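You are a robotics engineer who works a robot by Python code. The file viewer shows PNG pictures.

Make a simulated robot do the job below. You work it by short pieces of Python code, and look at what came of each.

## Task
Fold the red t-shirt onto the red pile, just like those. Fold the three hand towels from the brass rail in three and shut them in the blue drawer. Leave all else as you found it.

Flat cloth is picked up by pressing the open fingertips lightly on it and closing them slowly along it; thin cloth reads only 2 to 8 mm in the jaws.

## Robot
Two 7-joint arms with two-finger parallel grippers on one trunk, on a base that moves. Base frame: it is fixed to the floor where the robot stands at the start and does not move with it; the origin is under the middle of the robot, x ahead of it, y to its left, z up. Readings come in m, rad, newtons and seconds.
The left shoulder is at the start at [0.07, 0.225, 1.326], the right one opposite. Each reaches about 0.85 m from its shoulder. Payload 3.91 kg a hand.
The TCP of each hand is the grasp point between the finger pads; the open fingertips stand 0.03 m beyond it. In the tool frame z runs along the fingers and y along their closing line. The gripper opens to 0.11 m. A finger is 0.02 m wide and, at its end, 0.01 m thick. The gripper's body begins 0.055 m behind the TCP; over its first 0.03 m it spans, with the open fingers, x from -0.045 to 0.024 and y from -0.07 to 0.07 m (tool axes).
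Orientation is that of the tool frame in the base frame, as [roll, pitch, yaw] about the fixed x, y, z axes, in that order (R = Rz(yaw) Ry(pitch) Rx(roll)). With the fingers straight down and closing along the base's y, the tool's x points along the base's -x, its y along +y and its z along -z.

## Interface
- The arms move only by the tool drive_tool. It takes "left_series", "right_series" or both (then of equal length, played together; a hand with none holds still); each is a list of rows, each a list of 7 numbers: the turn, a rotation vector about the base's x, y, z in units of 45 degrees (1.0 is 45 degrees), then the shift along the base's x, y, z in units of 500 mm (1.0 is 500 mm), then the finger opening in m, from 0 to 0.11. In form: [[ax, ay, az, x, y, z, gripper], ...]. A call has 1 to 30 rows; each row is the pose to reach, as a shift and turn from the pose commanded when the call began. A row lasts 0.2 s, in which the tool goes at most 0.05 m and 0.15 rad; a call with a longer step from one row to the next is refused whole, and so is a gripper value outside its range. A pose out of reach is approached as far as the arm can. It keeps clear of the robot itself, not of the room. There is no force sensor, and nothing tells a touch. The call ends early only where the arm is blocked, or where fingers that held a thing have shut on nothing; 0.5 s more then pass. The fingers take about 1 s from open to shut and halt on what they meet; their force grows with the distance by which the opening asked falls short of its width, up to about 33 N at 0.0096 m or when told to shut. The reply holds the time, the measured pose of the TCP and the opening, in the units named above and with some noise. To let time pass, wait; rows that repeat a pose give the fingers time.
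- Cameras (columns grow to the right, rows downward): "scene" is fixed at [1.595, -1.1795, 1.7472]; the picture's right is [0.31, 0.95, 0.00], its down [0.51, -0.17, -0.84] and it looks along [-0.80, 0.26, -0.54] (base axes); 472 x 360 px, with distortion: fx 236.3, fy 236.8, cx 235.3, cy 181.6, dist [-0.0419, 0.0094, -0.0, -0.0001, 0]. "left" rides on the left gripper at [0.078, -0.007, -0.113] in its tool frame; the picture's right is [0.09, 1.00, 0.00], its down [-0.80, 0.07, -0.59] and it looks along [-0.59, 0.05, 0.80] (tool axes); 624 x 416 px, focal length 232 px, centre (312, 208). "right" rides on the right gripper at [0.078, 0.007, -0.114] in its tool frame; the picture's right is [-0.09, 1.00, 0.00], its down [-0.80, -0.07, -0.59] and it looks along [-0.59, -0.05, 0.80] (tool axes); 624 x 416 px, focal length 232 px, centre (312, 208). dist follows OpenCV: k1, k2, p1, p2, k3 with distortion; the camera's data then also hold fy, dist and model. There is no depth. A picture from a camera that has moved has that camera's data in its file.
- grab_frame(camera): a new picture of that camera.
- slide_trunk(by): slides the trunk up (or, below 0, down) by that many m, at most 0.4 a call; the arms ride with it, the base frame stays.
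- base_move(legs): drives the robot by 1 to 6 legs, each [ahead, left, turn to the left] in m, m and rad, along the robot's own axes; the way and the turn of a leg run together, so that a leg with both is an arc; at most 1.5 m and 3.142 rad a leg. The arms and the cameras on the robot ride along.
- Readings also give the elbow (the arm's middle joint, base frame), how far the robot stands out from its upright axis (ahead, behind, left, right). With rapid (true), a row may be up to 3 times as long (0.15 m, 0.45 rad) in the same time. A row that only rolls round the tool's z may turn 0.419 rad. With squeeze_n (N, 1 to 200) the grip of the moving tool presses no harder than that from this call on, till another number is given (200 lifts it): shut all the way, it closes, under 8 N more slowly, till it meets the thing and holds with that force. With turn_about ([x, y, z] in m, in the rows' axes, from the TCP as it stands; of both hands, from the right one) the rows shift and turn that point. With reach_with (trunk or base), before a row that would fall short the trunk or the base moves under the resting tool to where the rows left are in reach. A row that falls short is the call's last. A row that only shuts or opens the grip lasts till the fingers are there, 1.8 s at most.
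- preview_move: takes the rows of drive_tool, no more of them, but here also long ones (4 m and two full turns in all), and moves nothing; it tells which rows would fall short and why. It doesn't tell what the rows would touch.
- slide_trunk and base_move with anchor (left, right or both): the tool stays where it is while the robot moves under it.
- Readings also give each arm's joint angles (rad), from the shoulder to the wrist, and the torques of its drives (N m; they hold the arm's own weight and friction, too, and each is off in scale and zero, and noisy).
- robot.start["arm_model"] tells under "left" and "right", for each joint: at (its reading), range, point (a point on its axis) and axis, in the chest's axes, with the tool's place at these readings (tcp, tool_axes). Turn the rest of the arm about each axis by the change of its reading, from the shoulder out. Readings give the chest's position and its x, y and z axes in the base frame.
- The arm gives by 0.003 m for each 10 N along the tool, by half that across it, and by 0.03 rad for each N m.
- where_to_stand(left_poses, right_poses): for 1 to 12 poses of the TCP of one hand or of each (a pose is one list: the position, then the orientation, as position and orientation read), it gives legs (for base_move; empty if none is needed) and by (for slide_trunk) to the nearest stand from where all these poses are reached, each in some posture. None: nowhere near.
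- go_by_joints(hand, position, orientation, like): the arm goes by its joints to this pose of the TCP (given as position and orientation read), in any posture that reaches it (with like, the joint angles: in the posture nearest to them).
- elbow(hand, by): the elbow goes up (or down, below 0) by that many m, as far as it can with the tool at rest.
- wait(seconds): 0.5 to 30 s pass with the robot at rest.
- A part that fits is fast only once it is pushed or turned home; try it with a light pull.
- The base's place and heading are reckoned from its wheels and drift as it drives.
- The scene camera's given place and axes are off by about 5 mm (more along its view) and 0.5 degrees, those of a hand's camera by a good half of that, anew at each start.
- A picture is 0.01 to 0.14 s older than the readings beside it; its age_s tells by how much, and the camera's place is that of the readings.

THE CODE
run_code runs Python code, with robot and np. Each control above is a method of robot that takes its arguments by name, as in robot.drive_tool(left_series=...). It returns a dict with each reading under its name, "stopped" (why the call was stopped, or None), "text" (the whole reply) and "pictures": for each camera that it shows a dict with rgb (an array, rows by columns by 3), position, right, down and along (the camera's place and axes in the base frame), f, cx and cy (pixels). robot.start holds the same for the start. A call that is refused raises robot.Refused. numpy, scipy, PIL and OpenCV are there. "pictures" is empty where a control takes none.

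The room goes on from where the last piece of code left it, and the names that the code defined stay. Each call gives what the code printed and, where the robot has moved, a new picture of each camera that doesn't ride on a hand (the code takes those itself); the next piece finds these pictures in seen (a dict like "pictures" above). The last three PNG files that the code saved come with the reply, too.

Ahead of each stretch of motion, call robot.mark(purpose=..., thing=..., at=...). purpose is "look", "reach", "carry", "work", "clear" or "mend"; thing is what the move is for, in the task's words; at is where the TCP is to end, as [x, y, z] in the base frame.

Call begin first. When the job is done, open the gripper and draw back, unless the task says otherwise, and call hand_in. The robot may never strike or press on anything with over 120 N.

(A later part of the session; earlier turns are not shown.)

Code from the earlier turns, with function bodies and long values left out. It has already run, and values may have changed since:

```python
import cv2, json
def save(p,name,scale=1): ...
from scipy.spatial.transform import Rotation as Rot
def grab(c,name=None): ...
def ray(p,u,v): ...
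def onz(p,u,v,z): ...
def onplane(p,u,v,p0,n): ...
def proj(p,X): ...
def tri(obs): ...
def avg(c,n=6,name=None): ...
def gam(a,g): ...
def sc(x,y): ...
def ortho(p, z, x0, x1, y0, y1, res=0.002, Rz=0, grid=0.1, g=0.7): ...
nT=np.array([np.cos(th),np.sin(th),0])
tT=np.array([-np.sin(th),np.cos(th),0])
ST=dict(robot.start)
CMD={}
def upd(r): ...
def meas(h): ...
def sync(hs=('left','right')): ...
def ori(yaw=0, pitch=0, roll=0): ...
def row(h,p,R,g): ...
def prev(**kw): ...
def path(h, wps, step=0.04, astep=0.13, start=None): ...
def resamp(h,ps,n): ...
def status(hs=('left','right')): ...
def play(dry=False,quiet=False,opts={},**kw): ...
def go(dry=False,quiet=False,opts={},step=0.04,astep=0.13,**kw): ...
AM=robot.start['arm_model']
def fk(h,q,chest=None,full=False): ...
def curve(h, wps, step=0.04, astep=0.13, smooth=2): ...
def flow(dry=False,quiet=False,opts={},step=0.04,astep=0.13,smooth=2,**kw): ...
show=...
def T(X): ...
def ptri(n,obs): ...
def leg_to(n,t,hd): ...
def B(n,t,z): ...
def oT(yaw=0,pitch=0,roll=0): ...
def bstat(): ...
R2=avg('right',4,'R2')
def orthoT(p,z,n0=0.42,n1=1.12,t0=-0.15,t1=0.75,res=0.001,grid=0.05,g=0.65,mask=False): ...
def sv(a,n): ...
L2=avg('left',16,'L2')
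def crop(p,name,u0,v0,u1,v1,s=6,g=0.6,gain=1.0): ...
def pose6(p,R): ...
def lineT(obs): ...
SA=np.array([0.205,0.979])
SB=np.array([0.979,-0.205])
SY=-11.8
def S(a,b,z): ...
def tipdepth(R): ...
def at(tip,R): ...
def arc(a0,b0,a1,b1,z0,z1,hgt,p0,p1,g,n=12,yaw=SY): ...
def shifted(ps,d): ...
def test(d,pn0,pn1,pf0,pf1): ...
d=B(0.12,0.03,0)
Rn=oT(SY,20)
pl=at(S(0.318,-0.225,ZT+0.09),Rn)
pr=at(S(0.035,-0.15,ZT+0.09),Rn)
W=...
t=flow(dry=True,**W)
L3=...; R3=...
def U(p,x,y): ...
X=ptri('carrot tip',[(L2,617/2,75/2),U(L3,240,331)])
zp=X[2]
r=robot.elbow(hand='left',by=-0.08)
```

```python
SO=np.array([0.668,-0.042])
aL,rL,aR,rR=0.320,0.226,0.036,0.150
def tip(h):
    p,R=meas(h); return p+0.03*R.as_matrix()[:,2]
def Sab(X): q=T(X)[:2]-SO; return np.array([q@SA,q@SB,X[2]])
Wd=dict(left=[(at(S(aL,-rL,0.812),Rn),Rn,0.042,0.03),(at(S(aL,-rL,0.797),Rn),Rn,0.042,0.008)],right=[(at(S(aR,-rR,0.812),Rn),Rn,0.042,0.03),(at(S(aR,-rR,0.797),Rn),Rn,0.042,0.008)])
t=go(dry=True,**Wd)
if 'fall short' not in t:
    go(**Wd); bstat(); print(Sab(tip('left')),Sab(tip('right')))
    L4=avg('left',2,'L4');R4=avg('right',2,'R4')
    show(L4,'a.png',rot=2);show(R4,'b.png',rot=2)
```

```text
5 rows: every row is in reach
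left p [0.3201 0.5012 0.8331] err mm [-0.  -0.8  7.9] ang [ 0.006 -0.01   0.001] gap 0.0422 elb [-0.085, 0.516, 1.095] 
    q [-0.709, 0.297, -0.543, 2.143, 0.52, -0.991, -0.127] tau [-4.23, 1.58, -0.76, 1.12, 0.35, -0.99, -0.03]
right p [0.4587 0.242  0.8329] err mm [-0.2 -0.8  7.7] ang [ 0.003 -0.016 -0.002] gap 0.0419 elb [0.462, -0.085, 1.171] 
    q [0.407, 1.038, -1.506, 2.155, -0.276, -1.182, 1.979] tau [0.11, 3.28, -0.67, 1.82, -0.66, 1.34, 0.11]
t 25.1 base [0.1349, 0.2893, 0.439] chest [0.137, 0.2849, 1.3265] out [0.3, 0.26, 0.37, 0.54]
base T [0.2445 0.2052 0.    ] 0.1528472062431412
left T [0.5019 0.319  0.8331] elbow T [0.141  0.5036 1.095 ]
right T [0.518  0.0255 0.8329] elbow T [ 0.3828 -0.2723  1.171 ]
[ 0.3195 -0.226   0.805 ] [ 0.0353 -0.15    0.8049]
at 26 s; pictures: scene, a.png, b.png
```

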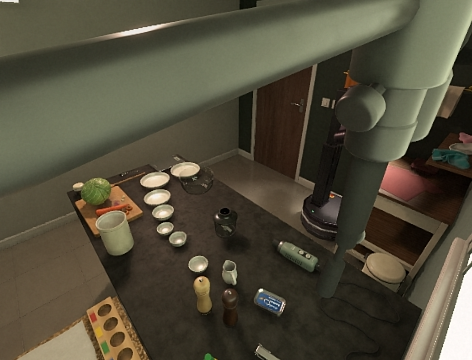

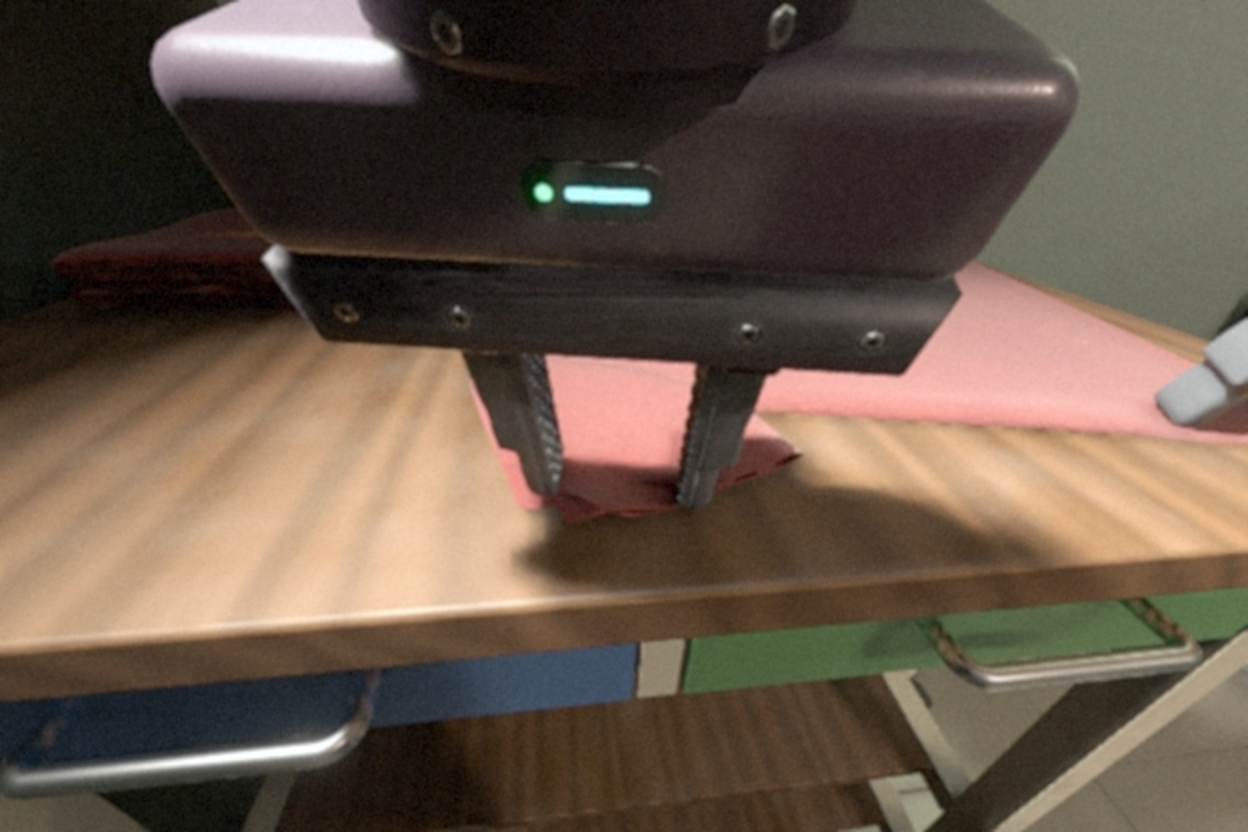

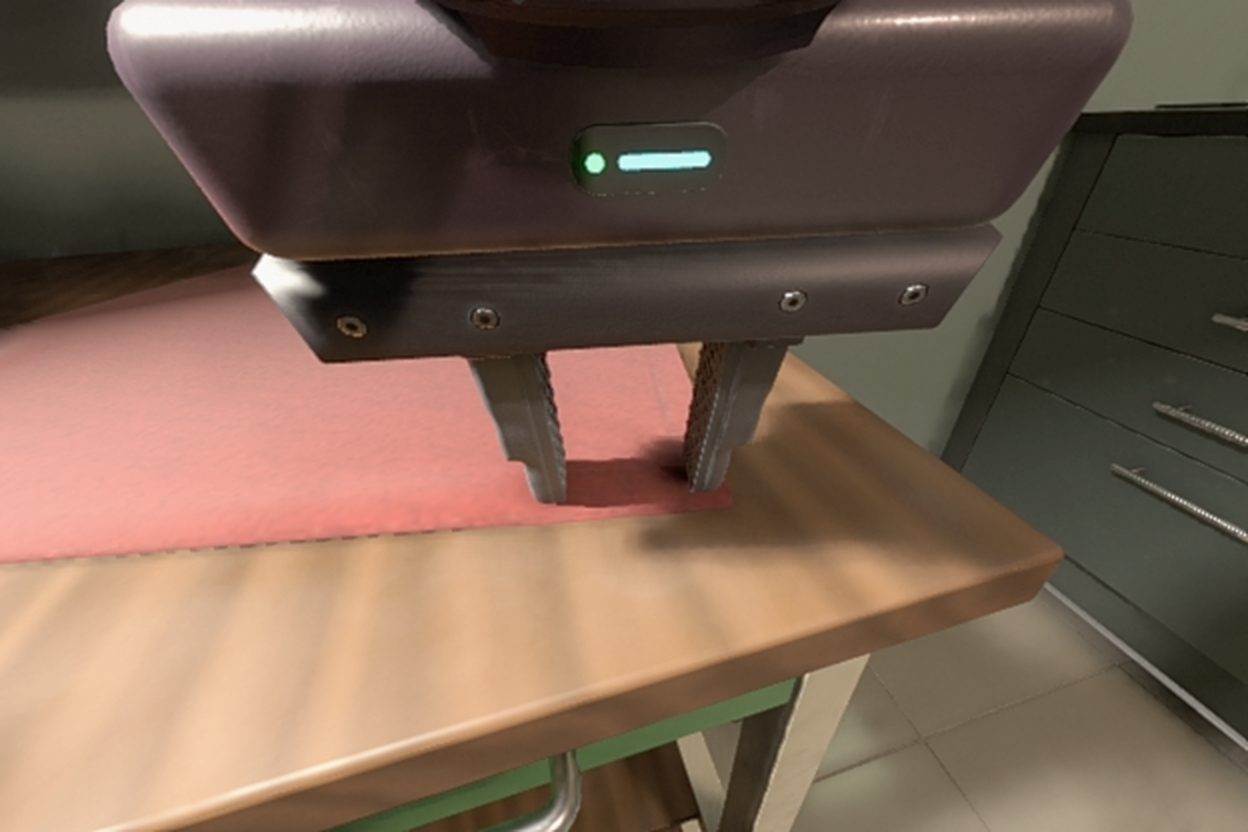

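```python
ZT=0.801
def closing(tip0,tip1,R,g0,n=7):
    out=[]
    for i in range(1,n+1):
        s=i/n; out.append((at(tip0+(tip1-tip0)*s,R),R,g0*(1-s)))
    return out
zc=0.8028
robot.mark(purpose="work",thing="red t-shirt",at=list(at(S(aL-0.005,-rL,zc),Rn)))
pl=[(at(S(aL,-rL,zc),Rn),Rn,0.042)]+closing(S(aL,-rL,zc),S(aL-0.005,-rL,zc),Rn,0.042)
pr=[(at(S(aR,-rR,zc),Rn),Rn,0.042)]+closing(S(aR,-rR,zc),S(aR+0.014,-rR,zc),Rn,0.042)
play(left=pl+[pl[-1]],right=pr+[pr[-1]])
def both(name,n=2,g=0.75):
    l=avg('left',n,'L'+name);r=avg('right',n,'R'+name)
    show(l,'a.png',rot=2,g=g);show(r,'b.png',rot=2,g=g); return l,r
L5,R5=both('5')
```

```text
left p [0.3212 0.4971 0.8334] err mm [-0.1 -0.1  2.4] ang [ 0.002 -0.005  0.003] gap 0.0037 elb [-0.084, 0.517, 1.093] 
    q [-0.698, 0.298, -0.567, 2.145, 0.555, -1.0, -0.141] tau [-2.28, -0.82, -2.95, 6.55, -0.26, -0.26, -0.06]
right p [0.4554 0.2552 0.8331] err mm [-0.3 -1.2  2.1] ang [ 0.001 -0.007  0.003] gap 0.0034 elb [0.458, -0.078, 1.158] 
    q [0.367, 0.993, -1.438, 2.145, -0.353, -1.208, 2.009] tau [4.2, 2.33, 4.04, 5.22, 0.13, 0.58, 0.01]
t 28.3 base [0.1349, 0.2894, 0.439] chest [0.1387, 0.2858, 1.3257] out [0.3, 0.26, 0.37, 0.53]
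at 30 s; pictures: scene, a.png, b.png
```

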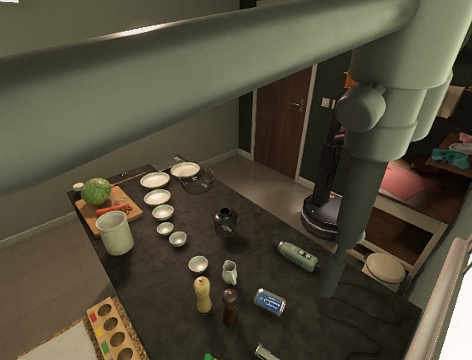

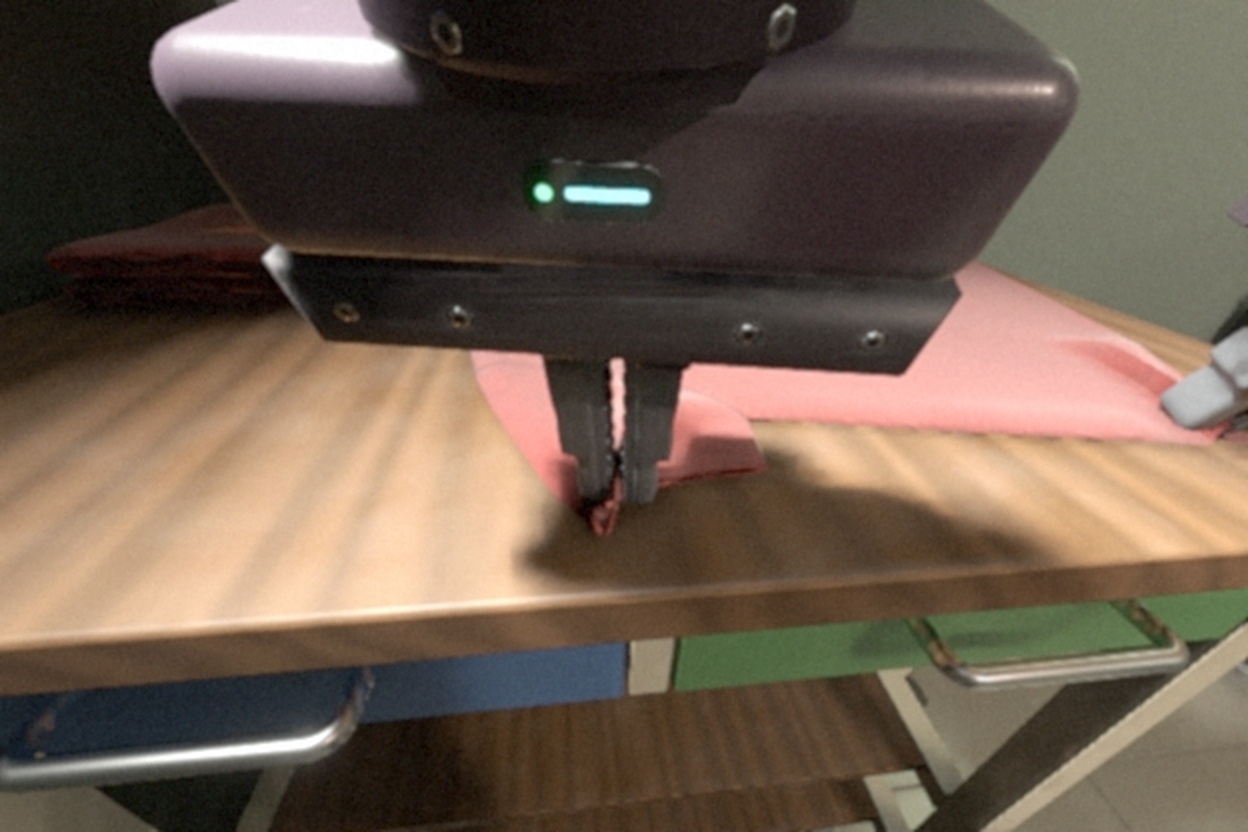

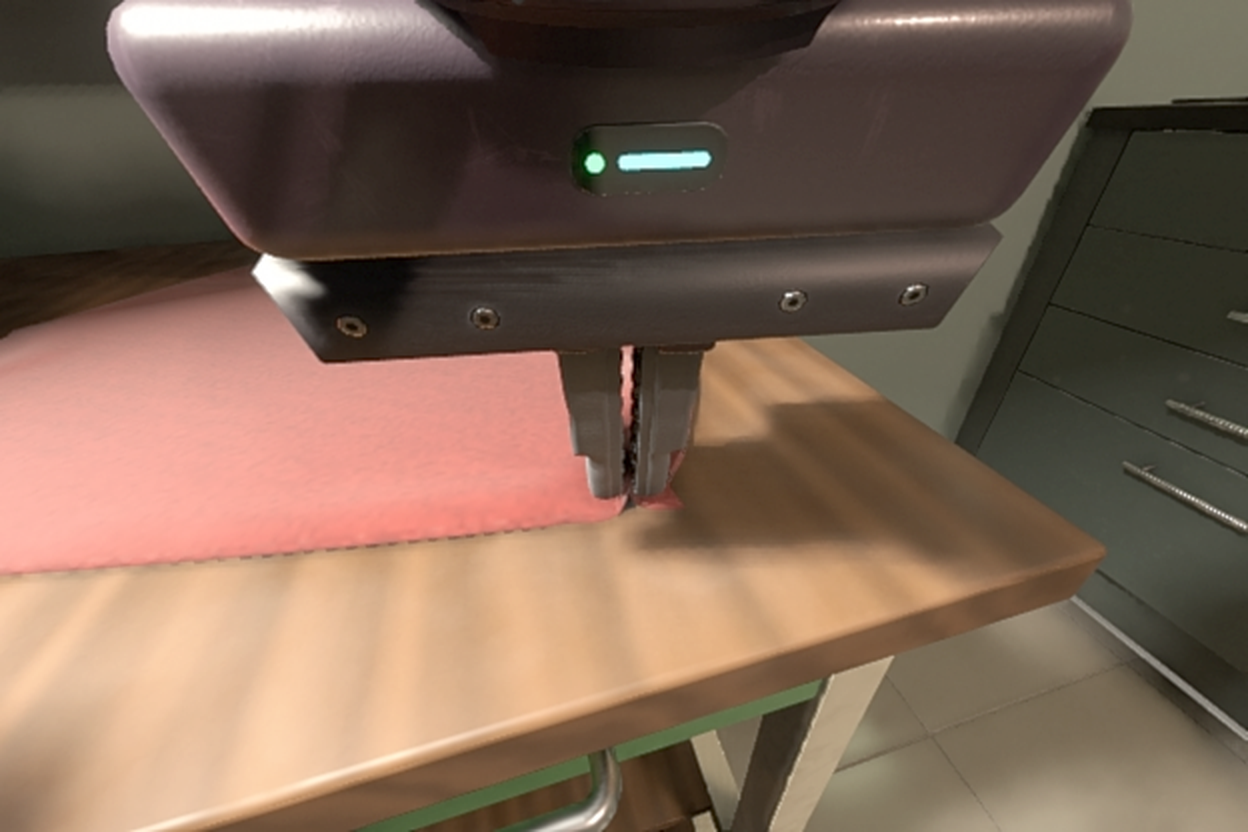

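```python
aL1,aR1=aL-0.005,aR+0.014
AL=arc(aL1,-rL,aL1,0.036,0.806,0.816,0.095,20,-5,0,n=14)
AR=arc(aR1,-rR,aR1,-0.042,0.806,0.816,0.040,20,-25,0,n=14)
t=play(dry=True,left=AL,right=AR)
if 'fall short' not in t:
    robot.mark(purpose="work",thing="red t-shirt",at=list(AL[-1][0]))
    play(left=AL[:8],right=AR[:8]); bstat()
    L6,R6=both('6')
```

```text
14 rows: every row is in reach
STOPPED stopped in row 1 (left hand): the arm was blocked; the commanded pose is now the measured one 
 t: 32.1
left_position: [0.3222, 0.4947, 0.834]
left_orientation: [-3.14, 0.354, -2.913]
left_finger_gap: 0.0037
left_joint angles: [0.127, 0.929, -1.344, 2.164, 0.068, -1.143, 1.178]
left_joint torques: [3.2, 6.48, 2.63, 8.59, 0.59, -0.03, -0.06]
left_elbow: [0.037, 0.739, 1.132]
right_position: [0.4552, 0.2558, 0.8335]
right_orientation: [3.138, 0.354, -2.909]
right_finger_gap: 0.0032
right_joint angles: [0.363, 0.993, -1.435, 2.15, -0.356, -1.21, 2.011]
right_joint torques: [6.02, 3.46, 4.42, 6.34, 0.4, 0.03, -0.09]
right_elbow: [0.458, -0.078, 1.158]
left joints allow a turn about the tool's z of: [5.934, -3.491]
right joints allow a turn about the tool's z of: [3.316, -6.283]
trunk travel left (down, up): [-0.821, 0.119]
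robot x, y, heading: [0.1349, 0.2893, 0.439]
stands out: [0.3, 0.26, 0.52, 0.53]
chest position: [0.1397, 0.2861, 1.3252]
chest axes: [[0.9071, 0.4209, -0.0013], [-0.4209, 0.9071, 0.0008], [0.0015, -0.0001, 1.0]]
stopped in row 1 (left hand): the arm was blocked; the commanded pose is now the measured one
left p [0.3222 0.4947 0.834 ] err mm [-162.1  -40.6 -100.6] ang [ 0.056 -0.248 -0.002] gap 0.0037 elb [0.037, 0.739, 1.132] 
    q [0.127, 0.929, -1.344, 2.164, 0.068, -1.143, 1.178] tau [3.2, 6.48, 2.63, 8.59, 0.59, -0.03, -0.06]
right p [0.4552 0.2558 0.8335] err mm [-77.7 -18.7 -47.5] ang [ 0.108 -0.441  0.003] gap 0.0032 elb [0.458, -0.078, 1.158] 
    q [0.363, 0.993, -1.435, 2.15, -0.356, -1.21, 2.011] tau [6.02, 3.46, 4.42, 6.34, 0.4, 0.03, -0.09]
t 32.1 base [0.1349, 0.2893, 0.439] chest [0.1397, 0.2861, 1.3252] out [0.3, 0.26, 0.52, 0.53]
Traceback (most recent call last):
  File "code24", line 8, in <module>
    play(left=AL[:8],right=AR[:8]); bstat()
    ~~~~^^^^^^^^^^^^^^^^^^^^^^^^^^
  File "code5", line 41, in play
    print('STOPPED',r['stopped'],'\n',r['text']); status(); sync(list(kw)); raise RuntimeError('stopped')
                                                                            ^^^^^^^^^^^^^^^^^^^^^^^^^^^^^
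RuntimeError: stopped
at 32 s; pictures: scene
```

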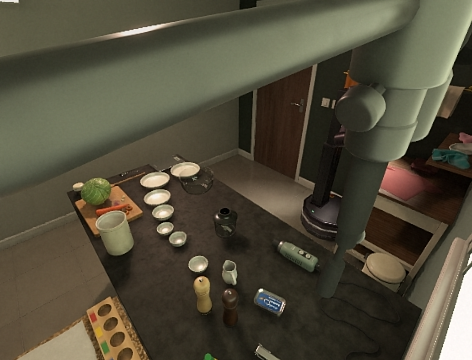

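```python
CMD['left'][2]=0;CMD['right'][2]=0
robot.mark(purpose="mend",thing="red t-shirt",at=list(meas('left')[0]))
r=robot.elbow(hand='left',by=-0.04); upd(r); print(r['stopped']); bstat()
r=robot.base_move(legs=[leg_to(0.228,0.108,0)],anchor='both'); upd(r); print(r['stopped']); status(); sync(); bstat()
print(Sab(tip('left')),Sab(tip('right')))
L6,R6=both('6')
```

```text
None
base T [0.2446 0.2053 0.    ] 0.1528472062431412
left T [0.5019 0.3131 0.8339] elbow T [0.2186 0.5943 1.096 ]
right T [0.5216 0.0398 0.8337] elbow T [ 0.3812 -0.2638  1.157 ]
None
left p [0.3216 0.4955 0.834 ] err mm [-0.6  0.8  0. ] ang [0.002 0.    0.001] gap 0.0037 elb [-0.079, 0.5169, 1.134] 
    q [-0.754, 0.628, -0.194, 2.189, -0.246, -0.935, 0.661] tau [-0.54, 4.05, 1.91, 8.11, 0.31, 0.06, -0.14]
right p [0.4554 0.2563 0.8337] err mm [0.2 0.5 0.2] ang [-0.002  0.001 -0.002] gap 0.0032 elb [0.452, -0.101, 1.082] 
    q [0.255, 0.63, -1.265, 1.993, -0.466, -1.412, 1.969] tau [6.77, 0.28, 4.57, 7.49, 0.39, -0.17, 0.01]
t 36.5 base [0.1623, 0.1946, 0.44] chest [0.1648, 0.1911, 1.3255] out [0.32, 0.26, 0.48, 0.46]
base T [0.2293 0.1078 0.    ] 0.21014298575622092
left T [0.5009 0.3132 0.834 ] elbow T [0.1469 0.5019 1.134 ]
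right T [0.521  0.0398 0.8337] elbow T [ 0.367  -0.2826  1.082 ]
[ 0.3134 -0.226   0.8059] [ 0.05   -0.1503  0.8055]
at 36 s; pictures: scene, a.png, b.png
```

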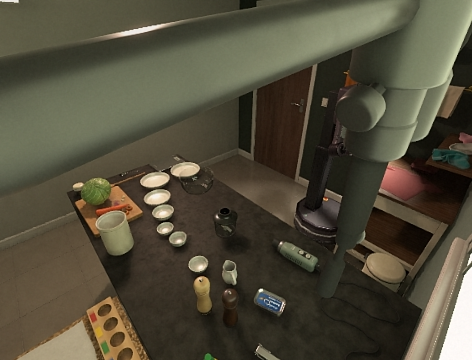

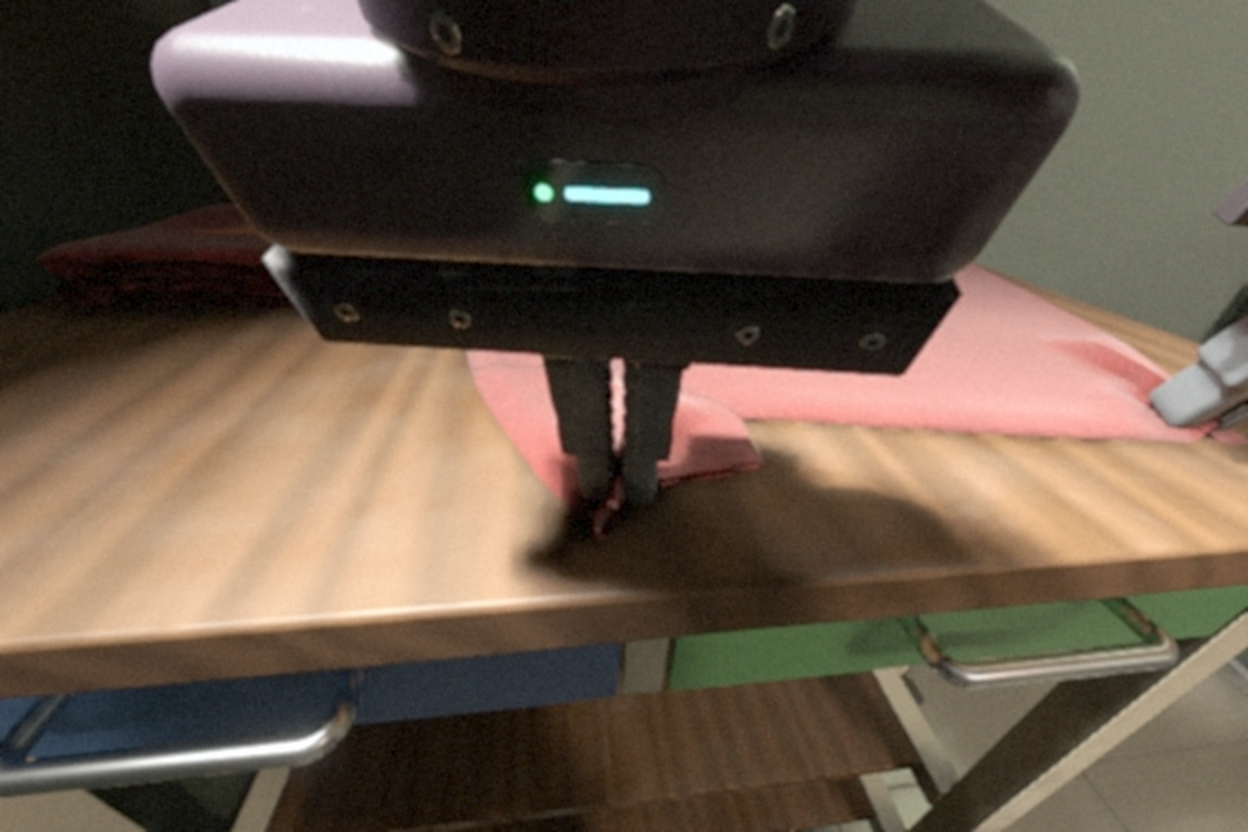

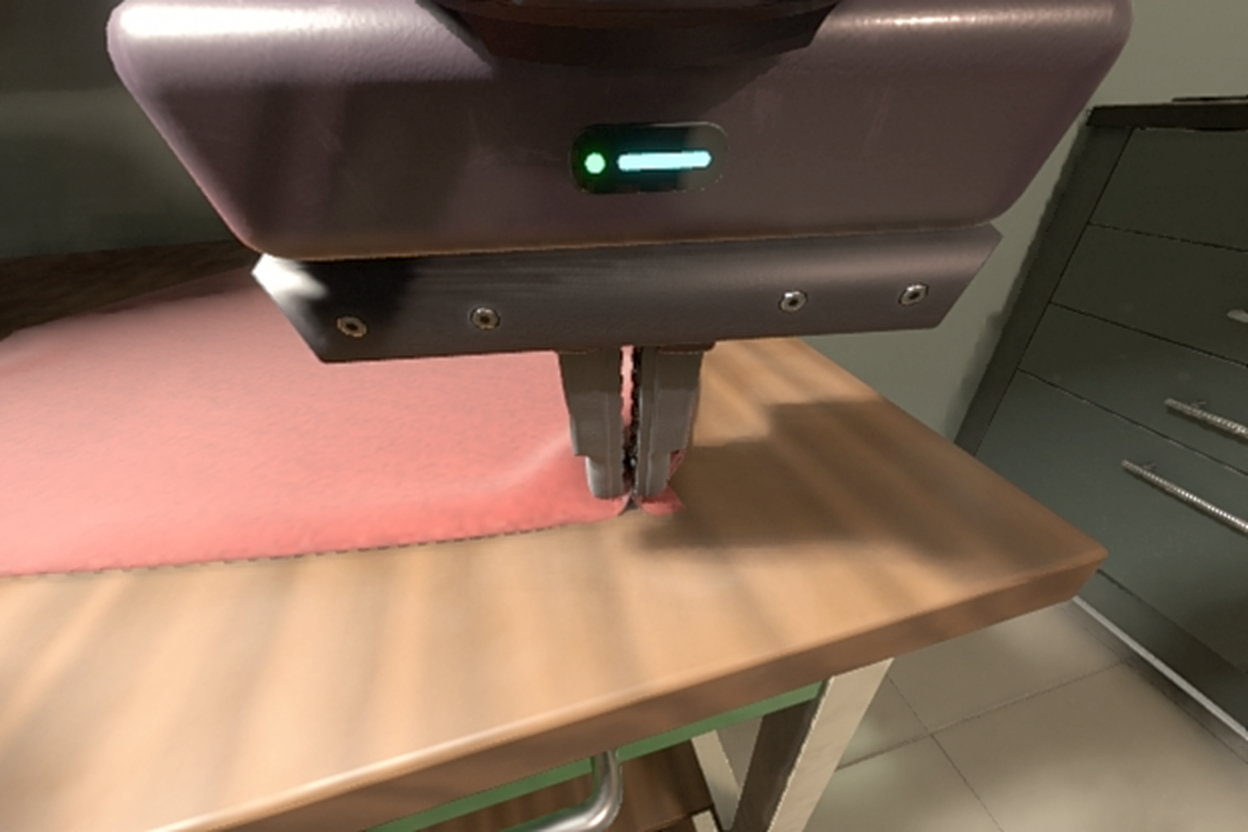

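```python
def arc(a0,b0,a1,b1,z0,z1,hgt,ps,g,n=12,yaw=None):
    out=[]
    for i in range(1,n+1):
        ph=np.pi*i/n; s=(1-np.cos(ph))/2
        R=oT(SY if yaw is None else yaw,float(np.interp(i/n,np.linspace(0,1,len(ps)),ps)))
        out.append((at(S(a0+(a1-a0)*s,b0+(b1-b0)*s,z0+(z1-z0)*s+hgt*np.sin(ph)),R),R,g))
    return out
AL=arc(aL1,-rL,aL1,0.036,0.806,0.817,0.095,[20,20,5],0,n=14)
AR=arc(aR1,-rR,aR1,-0.042,0.806,0.817,0.040,[20,0,-20],0,n=14)
t=play(dry=True,left=AL,right=AR)
if 'fall short' not in t:
    robot.mark(purpose="work",thing="red t-shirt",at=list(AL[-1][0]))
    play(left=AL[:8],right=AR[:8]); bstat()
    L6,R6=both('6')
```

```text
14 rows: right hand would fall short: row 13, 14 (row 13: the arm would meet the robot's body; short by 0.01 m and 0.052 rad; another posture of the arm reaches the last pose; with reach_with the robot looks for a place from which the rows are in reach)
at 36 s; pictures: scene
```

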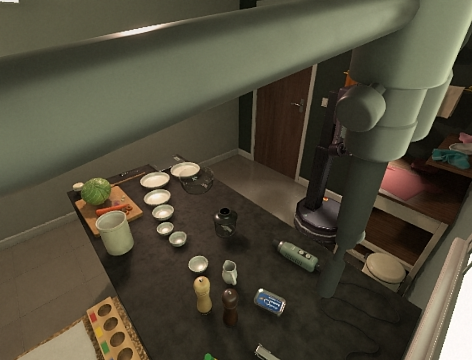

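```python
for pe in [-25,-12]:
    AR=arc(aR1,-rR,aR1,-0.042,0.806,0.817,0.040,[20,pe],0,n=14)
    t=play(dry=True,left=AL,right=AR)
    if 'fall short' not in t: break
print(pe)
if 'fall short' not in t:
    robot.mark(purpose="work",thing="red t-shirt",at=list(AL[-1][0]))
    play(left=AL[:8],right=AR[:8]); bstat()
    L6,R6=both('6')
```

```text
14 rows: right hand would fall short: row 11, 12, 13, 14 (row 11: the arm would meet the robot's body; short by 0.01 m and 0.052 rad; another posture of the arm reaches the last pose; with reach_with the robot looks for a place from which the rows are in reach)
14 rows: every row is in reach
-12
left p [0.4793 0.5342 0.933 ] err mm [ 1.   0.3 -0.9] ang [ 0.002  0.    -0.004] gap 0.0037 elb [0.104, 0.385, 1.029] 
    q [-0.208, -0.084, 0.033, 2.079, -0.468, -1.56, 0.201] tau [4.52, -2.76, -1.36, 9.84, 0.09, 0.24, -0.13]
right p [0.5299 0.2737 0.8822] err mm [0.8 0.1 0.5] ang [ 0.     0.    -0.004] gap 0.0032 elb [0.281, 0.029, 1.0279] 
    q [-0.171, -0.08, -0.237, 1.894, -0.724, -1.765, 1.14] tau [6.35, -3.13, -1.8, 8.53, -0.07, -0.04, 0.0]
t 40.1 base [0.1622, 0.1949, 0.44] chest [0.1657, 0.1928, 1.3253] out [0.46, 0.26, 0.28, 0.28]
base T [0.2294 0.1081 0.    ] 0.21014298575622092
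left T [0.6602 0.2816 0.933 ] elbow T [0.257 0.305 1.029]
right T [0.5959 0.0241 0.8822] elbow T [ 0.2669 -0.0925  1.0279]
at 40 s; pictures: scene, a.png, b.png
```

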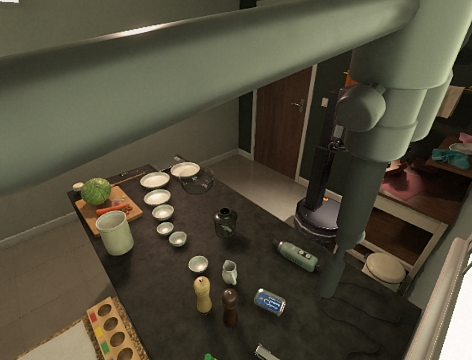

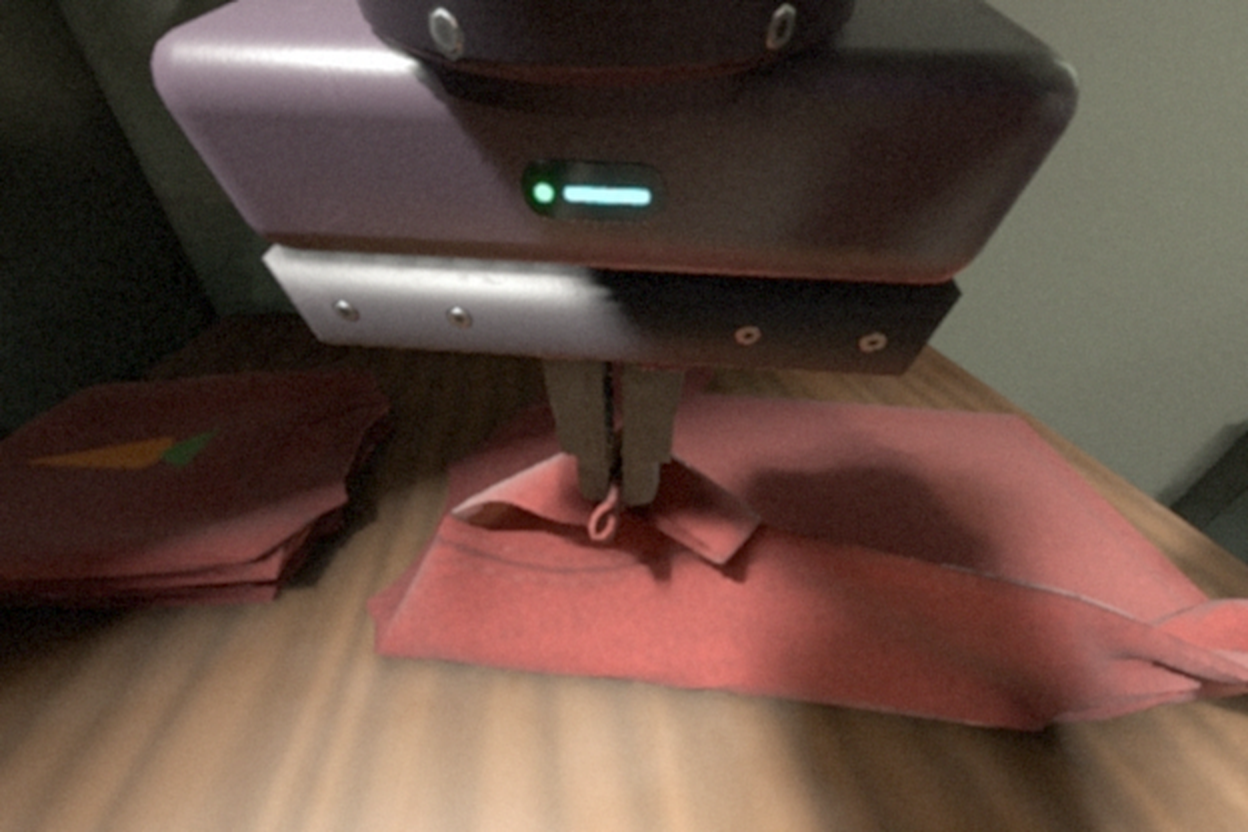

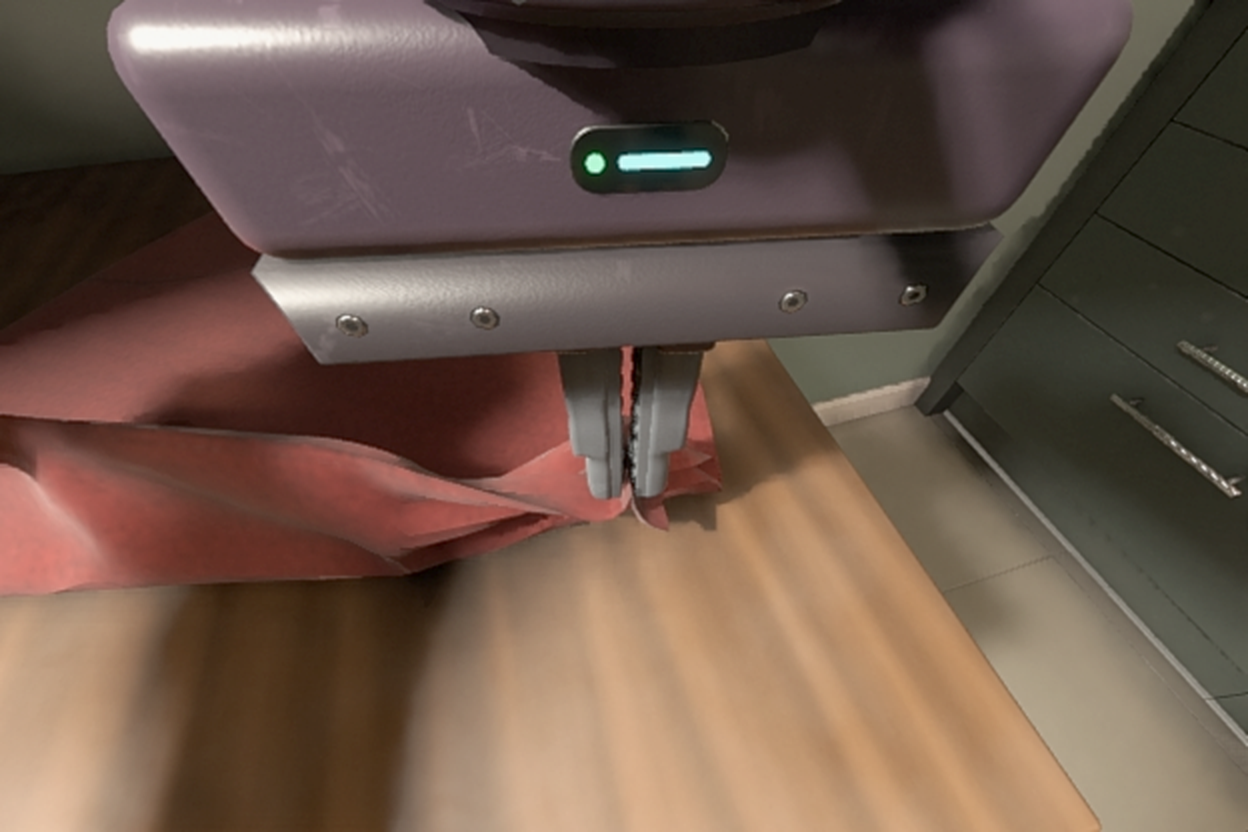

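```python
from scipy.optimize import least_squares
def camdist(h,q,chest=None):
    P,R,pts=fk(h,q,chest,full=True)
    c=P+R@np.array([0.078,0.007 if h=='right' else -0.007,-0.113])
    a,b=pts[3],pts[5]; s=np.clip((c-a)@(b-a)/((b-a)@(b-a)),0,1)
    return np.linalg.norm(c-(a+s*(b-a)))
def iks(h,p,R,chest=None,n=40,seed=0):
    rng=np.random.default_rng(seed); lo,hi=np.array(AM[h]['range']).T; out=[]
    Rm=R.as_matrix()
    def f(q):
        P,M=fk(h,q,chest); return np.r_[P-p,0.2*Rot.from_matrix(M@Rm.T).as_rotvec()]
    for i in range(n):
        q0=np.clip(np.array(ST[h+'_joint angles'])+rng.normal(0,0.8,7),lo+0.02,hi-0.02)
        s=least_squares(f,q0,bounds=(lo,hi),max_nfev=60)
        if s.cost<1e-7: out.append(s.x)
    return sorted(out,key=lambda q:fk(h,q,chest,True)[2][3][2])
print([camdist(h,ST[h+'_joint angles']) for h in('left','right')],[camdist(h,robot.start[h+'_joint angles']) for h in('left','right')])
for h,a,b,ps in [('right',aR1,-0.04,[-30,-45,-60]),('left',aL1,0.03,[-10,-25,-40])]:
  for pe in ps:
    R=oT(SY,pe); p=at(S(a,b,0.83),R)
    print(h,pe,robot.where_to_stand(**{h+'_poses':[pose6(p,R)]})['text'].replace('\n',' '))
    sol=iks(h,p,R,n=16)
    for q in sol[::max(1,len(sol)//4)]: print('    ',np.round(q,2),T(fk(h,q,None,True)[2][3]).round(2),round(camdist(h,q),3))
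```

```text
[np.float64(0.08226352721906682), np.float64(0.08448630697649144)] [np.float64(0.0832277406850006), np.float64(0.08388795963668026)]
right -30 legs: [] by: -0.1
     [ 1.19  0.21 -1.76  0.92 -1.46  0.28  2.47] [ 0.57 -0.17  1.21] 0.107
right -45 legs: [] by: -0.2
right -60 legs: [[0.0, 0.0, 0.262]] by: -0.3
     [ 0.86 -0.16  0.27  0.15 -0.09 -2.01  0.42] [ 0.54 -0.08  1.15] 0.056
     [ 0.86 -0.16  0.29  0.14 -0.13 -2.    0.46] [ 0.54 -0.08  1.15] 0.056
     [ 0.87 -0.16  0.29  0.12 -0.13 -2.    0.46] [ 0.54 -0.08  1.15] 0.057
     [ 0.91 -0.15  0.27  0.06 -0.08 -1.96  0.41] [ 0.54 -0.08  1.16] 0.059
     [ 0.91 -0.15  0.29  0.04 -0.11 -1.96  0.44] [ 0.55 -0.08  1.16] 0.06
     [ 0.92 -0.16  0.24  0.04  0.03 -1.96  0.31] [ 0.55 -0.08  1.16] 0.059
     [ 0.92 -0.16  0.24  0.04  0.01 -1.96  0.32] [ 0.55 -0.08  1.16] 0.059
left -10 legs: [] by: -0.2
     [ 0.43 -0.06 -0.12  1.14 -0.07 -1.76  0.  ] [0.44 0.31 1.06] 0.066
     [ 0.44 -0.05 -0.21  1.13  0.25 -1.76 -0.25] [0.45 0.31 1.06] 0.067
     [ 0.46 -0.07 -0.02  1.11 -0.47 -1.76  0.32] [0.45 0.31 1.07] 0.067
     [ 0.51 -0.08  0.06  1.03 -0.8  -1.76  0.59] [0.46 0.3  1.07] 0.069
     [ 0.63 -0.12 -0.36  0.81  1.28 -1.73 -1.15] [0.49 0.29 1.1 ] 0.076
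left -25 legs: [[0.0, 0.0, -0.262]] by: -0.2
     [ 0.7  -0.09 -0.15  0.7   0.04 -1.84 -0.07] [0.51 0.3  1.11] 0.059
     [ 0.7  -0.09 -0.16  0.7   0.1  -1.84 -0.13] [0.51 0.3  1.11] 0.059
     [ 0.72 -0.09 -0.03  0.65 -0.38 -1.83  0.27] [0.51 0.3  1.11] 0.061
     [ 0.74 -0.08  0.    0.62 -0.49 -1.83  0.37] [0.52 0.3  1.12] 0.062
     [ 0.78 -0.13 -0.29  0.55  0.64 -1.81 -0.59] [0.52 0.28 1.13] 0.064
left -40 legs: [[0.0, 0.0, -0.524]] by: -0.2
at 40 s; pictures: scene
```

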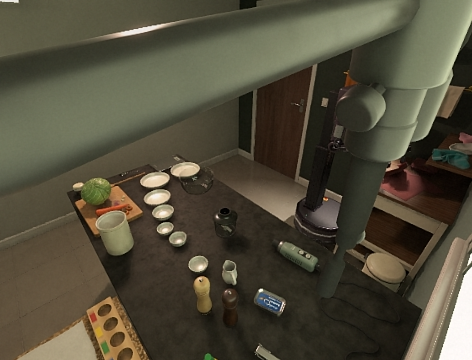

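```python
def orthoS(p,z,a0=-0.08,a1=0.52,b0=-0.28,b1=0.30,res=0.0007,grid=0.05,g=0.65):
    bs=np.arange(b1,b0,-res); As=np.arange(a1,a0,-res)
    Bb,Aa=np.meshgrid(bs,As,indexing='ij')
    Q=SO+Aa[...,None]*SA+Bb[...,None]*SB
    P=Q[...,:1]*nT+Q[...,1:]*tT+np.array([0,0,z])
    uv=proj(p,P).astype(np.float32)
    im=np.ascontiguousarray(cv2.remap(gam(p['rgb'],g),uv[...,0],uv[...,1],cv2.INTER_CUBIC))
    ov=im.copy()
    gn=np.arange(np.ceil(b0/grid)*grid,b1,grid); gt=np.arange(np.ceil(a0/grid)*grid,a1,grid)
    for x in gn:
        r=int(round((b1-x)/res)); cv2.line(ov,(0,r),(im.shape[1],r),(0,255,255),1)
    for y in gt:
        c=int(round((a1-y)/res)); cv2.line(ov,(c,0),(c,im.shape[0]),(0,255,255),1)
    im=cv2.addWeighted(ov,0.18,im,0.82,0)
    for x in gn: cv2.putText(im,'%.2f'%x,(2,int(round((b1-x)/res))-2),0,0.4,(255,255,0),1)
    for y in gt: cv2.putText(im,'%.2f'%y,(int(round((a1-y)/res))+2,12),0,0.4,(255,255,0),1)
    return im
print([Sab(onz(*U(L6,x,y),0.806)) for x,y in [(378,654),(700,688),(1035,727),(368,605),(450,468),(1020,415)]])
print([Sab(onz(*U(R6,x,y),0.806)) for x,y in [(0,592),(405,573),(720,488),(705,400)]])
sv(orthoS(L6,0.805),'a.png');sv(orthoS(R6,0.805),'b.png')
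crop(dict(rgb=np.rot90(R6['rgb'],2)),'c.png',180,170,380,300,s=6,g=0.8)
```

```text
[array([ 0.4207, -0.0857,  0.806 ]), array([ 0.2774, -0.0868,  0.806 ]), array([ 0.1406, -0.0892,  0.806 ]), array([ 0.4374, -0.0634,  0.806 ]), array([0.4355, 0.0363, 0.806 ]), array([0.0066, 0.1474, 0.806 ])]
[array([ 0.2976, -0.0856,  0.806 ]), array([ 0.1393, -0.0924,  0.806 ]), array([ 0.0037, -0.0658,  0.806 ]), array([ 0.0001, -0.0135,  0.806 ])]
at 40 s; pictures: a.png, b.png, c.png
```

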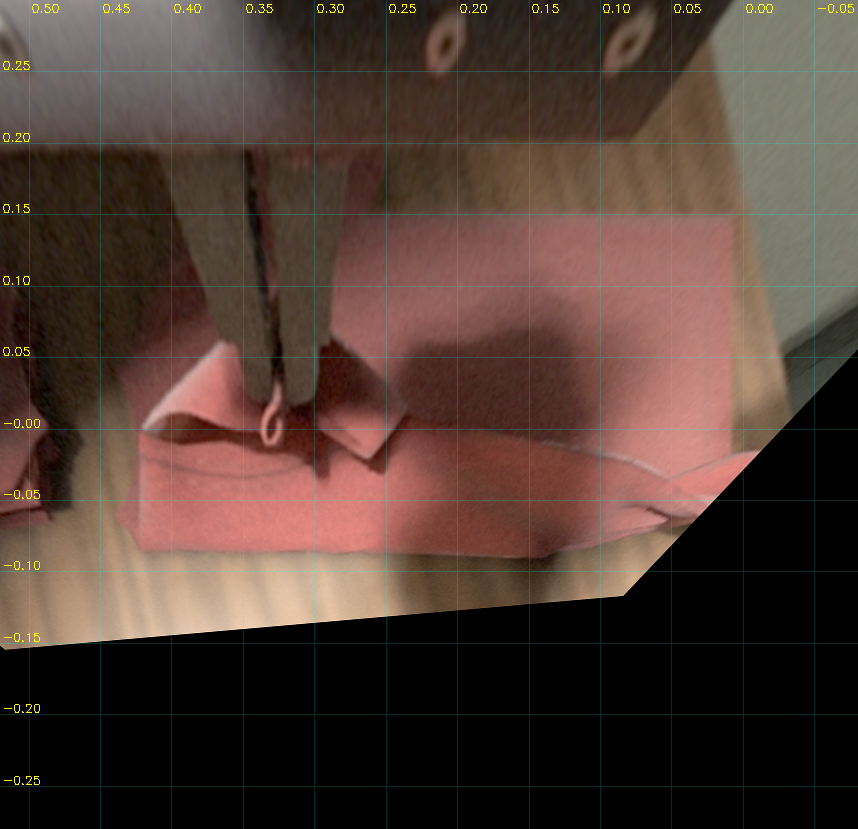

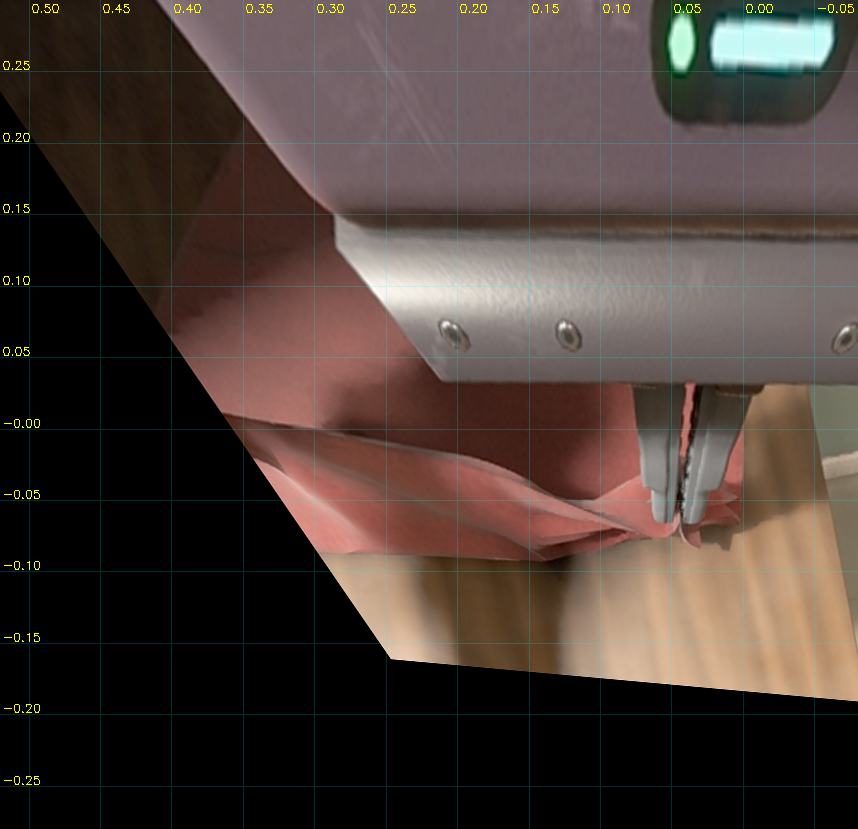

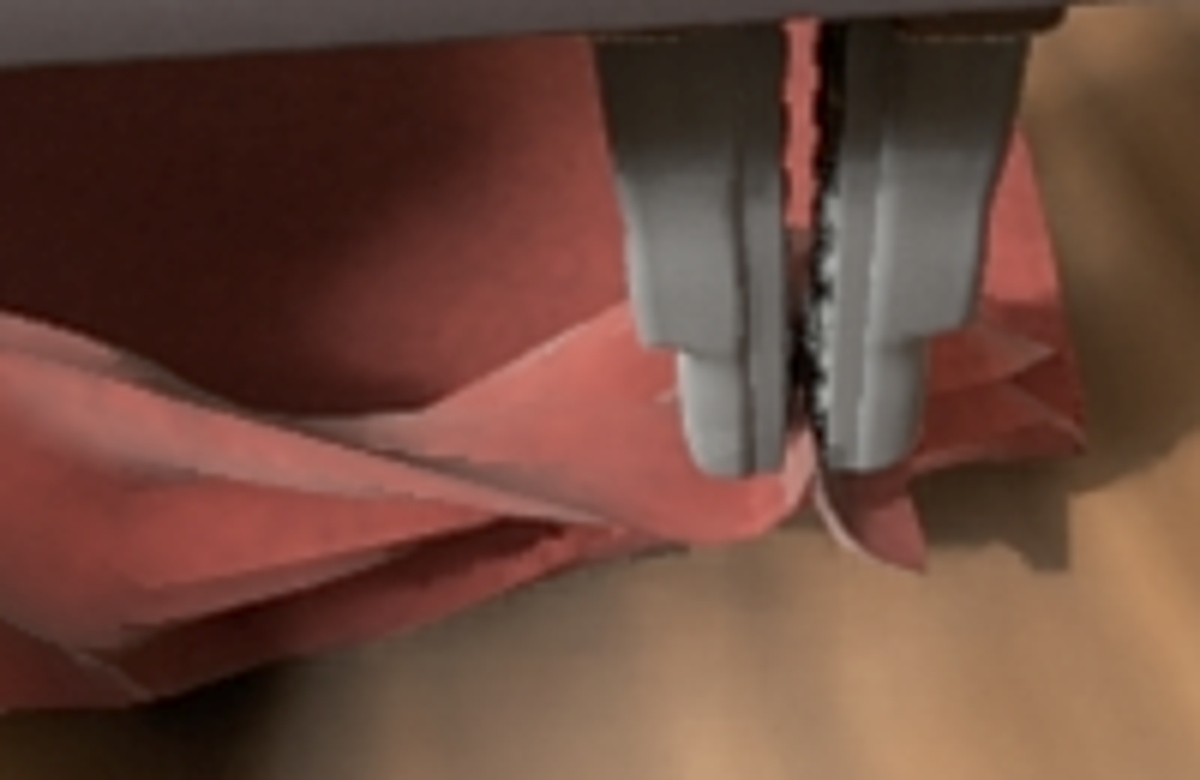

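```python
def chest_at(dz=0,dn=0,dt=0,dh=0):
    return (np.array(ST['chest position'])+B(dn,dt,dz),Rot.from_euler('z',dh,degrees=True).as_matrix()@np.array(ST['chest axes']).T)
def best(h,p,R,chest,n=12):
    lo,hi=np.array(AM[h]['range']).T
    sol=[q for q in iks(h,p,R,chest,n=n) if camdist(h,q,chest)>0.078]
    return sol
for dz in [-0.1,-0.2,-0.28]:
  ch=chest_at(dz)
  for h,a,b,z,ps in [('right',aR1,-0.06,0.85,[-45,-60,-70]),('left',aL1,0.0,0.86,[-15,-30,-45])]:
    for pe in ps:
        R=oT(SY,pe); p=at(S(a,b,z),R); sol=best(h,p,R,ch,8)
        print(dz,h,pe,len(sol),*( [np.round(sol[0],2),T(fk(h,sol[0],ch,True)[2][3]).round(2)] if sol else []))
```

```text
-0.1 right -45 0
-0.1 right -60 0
-0.1 right -70 0
-0.1 left -15 2 [ 1.62  0.36 -1.95  1.2  -1.46  0.33  2.17] [0.59 0.42 1.23]
-0.1 left -30 0
-0.1 left -45 0
-0.2 right -45 0
-0.2 right -60 0
-0.2 right -70 0
-0.2 left -15 1 [ 1.97  0.33 -2.19  1.35 -1.4   0.65  2.25] [0.57 0.41 1.23]
-0.2 left -30 0
-0.2 left -45 0
-0.28 right -45 1 [ 2.08  0.14 -2.35  1.38 -1.47  1.38  2.55] [ 0.57 -0.15  1.18]
-0.28 right -60 1 [ 1.89  0.3  -2.56  1.31  0.97  1.83 -1.56] [ 0.58 -0.2   1.12]
-0.28 right -70 1 [ 1.72  0.38 -2.33  1.25  0.74  1.98 -1.62] [ 0.58 -0.22  1.07]
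-0.28 left -15 0
-0.28 left -30 0
-0.28 left -45 0
at 40 s; pictures: none, as the robot has not moved
```

```python
Rq=oT(SY,-8)
Wd=dict(right=[(at(S(aR1,-0.075,0.858),Rq),Rq,0.0,0.015),(None,None,0.05)])
t=go(dry=True,**Wd)
if 'fall short' not in t:
    robot.mark(purpose="mend",thing="red t-shirt",at=list(Wd['right'][0][0]))
    go(**Wd); bstat()
    L7,R7=both('7')
```

```text
3 rows: every row is in reach
right p [0.5428 0.2765 0.8876] err mm [ 0.  -0.3 -0.1] ang [-0.002  0.005  0.002] gap 0.0494 elb [0.297, 0.05, 1.028] 
    q [-0.091, -0.117, -0.257, 1.817, -0.232, -1.894, 0.681] tau [7.89, -3.7, -1.84, 8.72, -0.19, -0.12, 0.03]
t 43.1 base [0.1622, 0.1949, 0.44] chest [0.1659, 0.1929, 1.3255] out [0.46, 0.26, 0.28, 0.29]
base T [0.2294 0.1081 0.    ] 0.21014298575622092
left T [0.6601 0.282  0.9329] elbow T [0.2565 0.3041 1.029 ]
right T [0.6088 0.0212 0.8876] elbow T [ 0.2903 -0.0802  1.028 ]
at 43 s; pictures: scene, a.png, b.png
```

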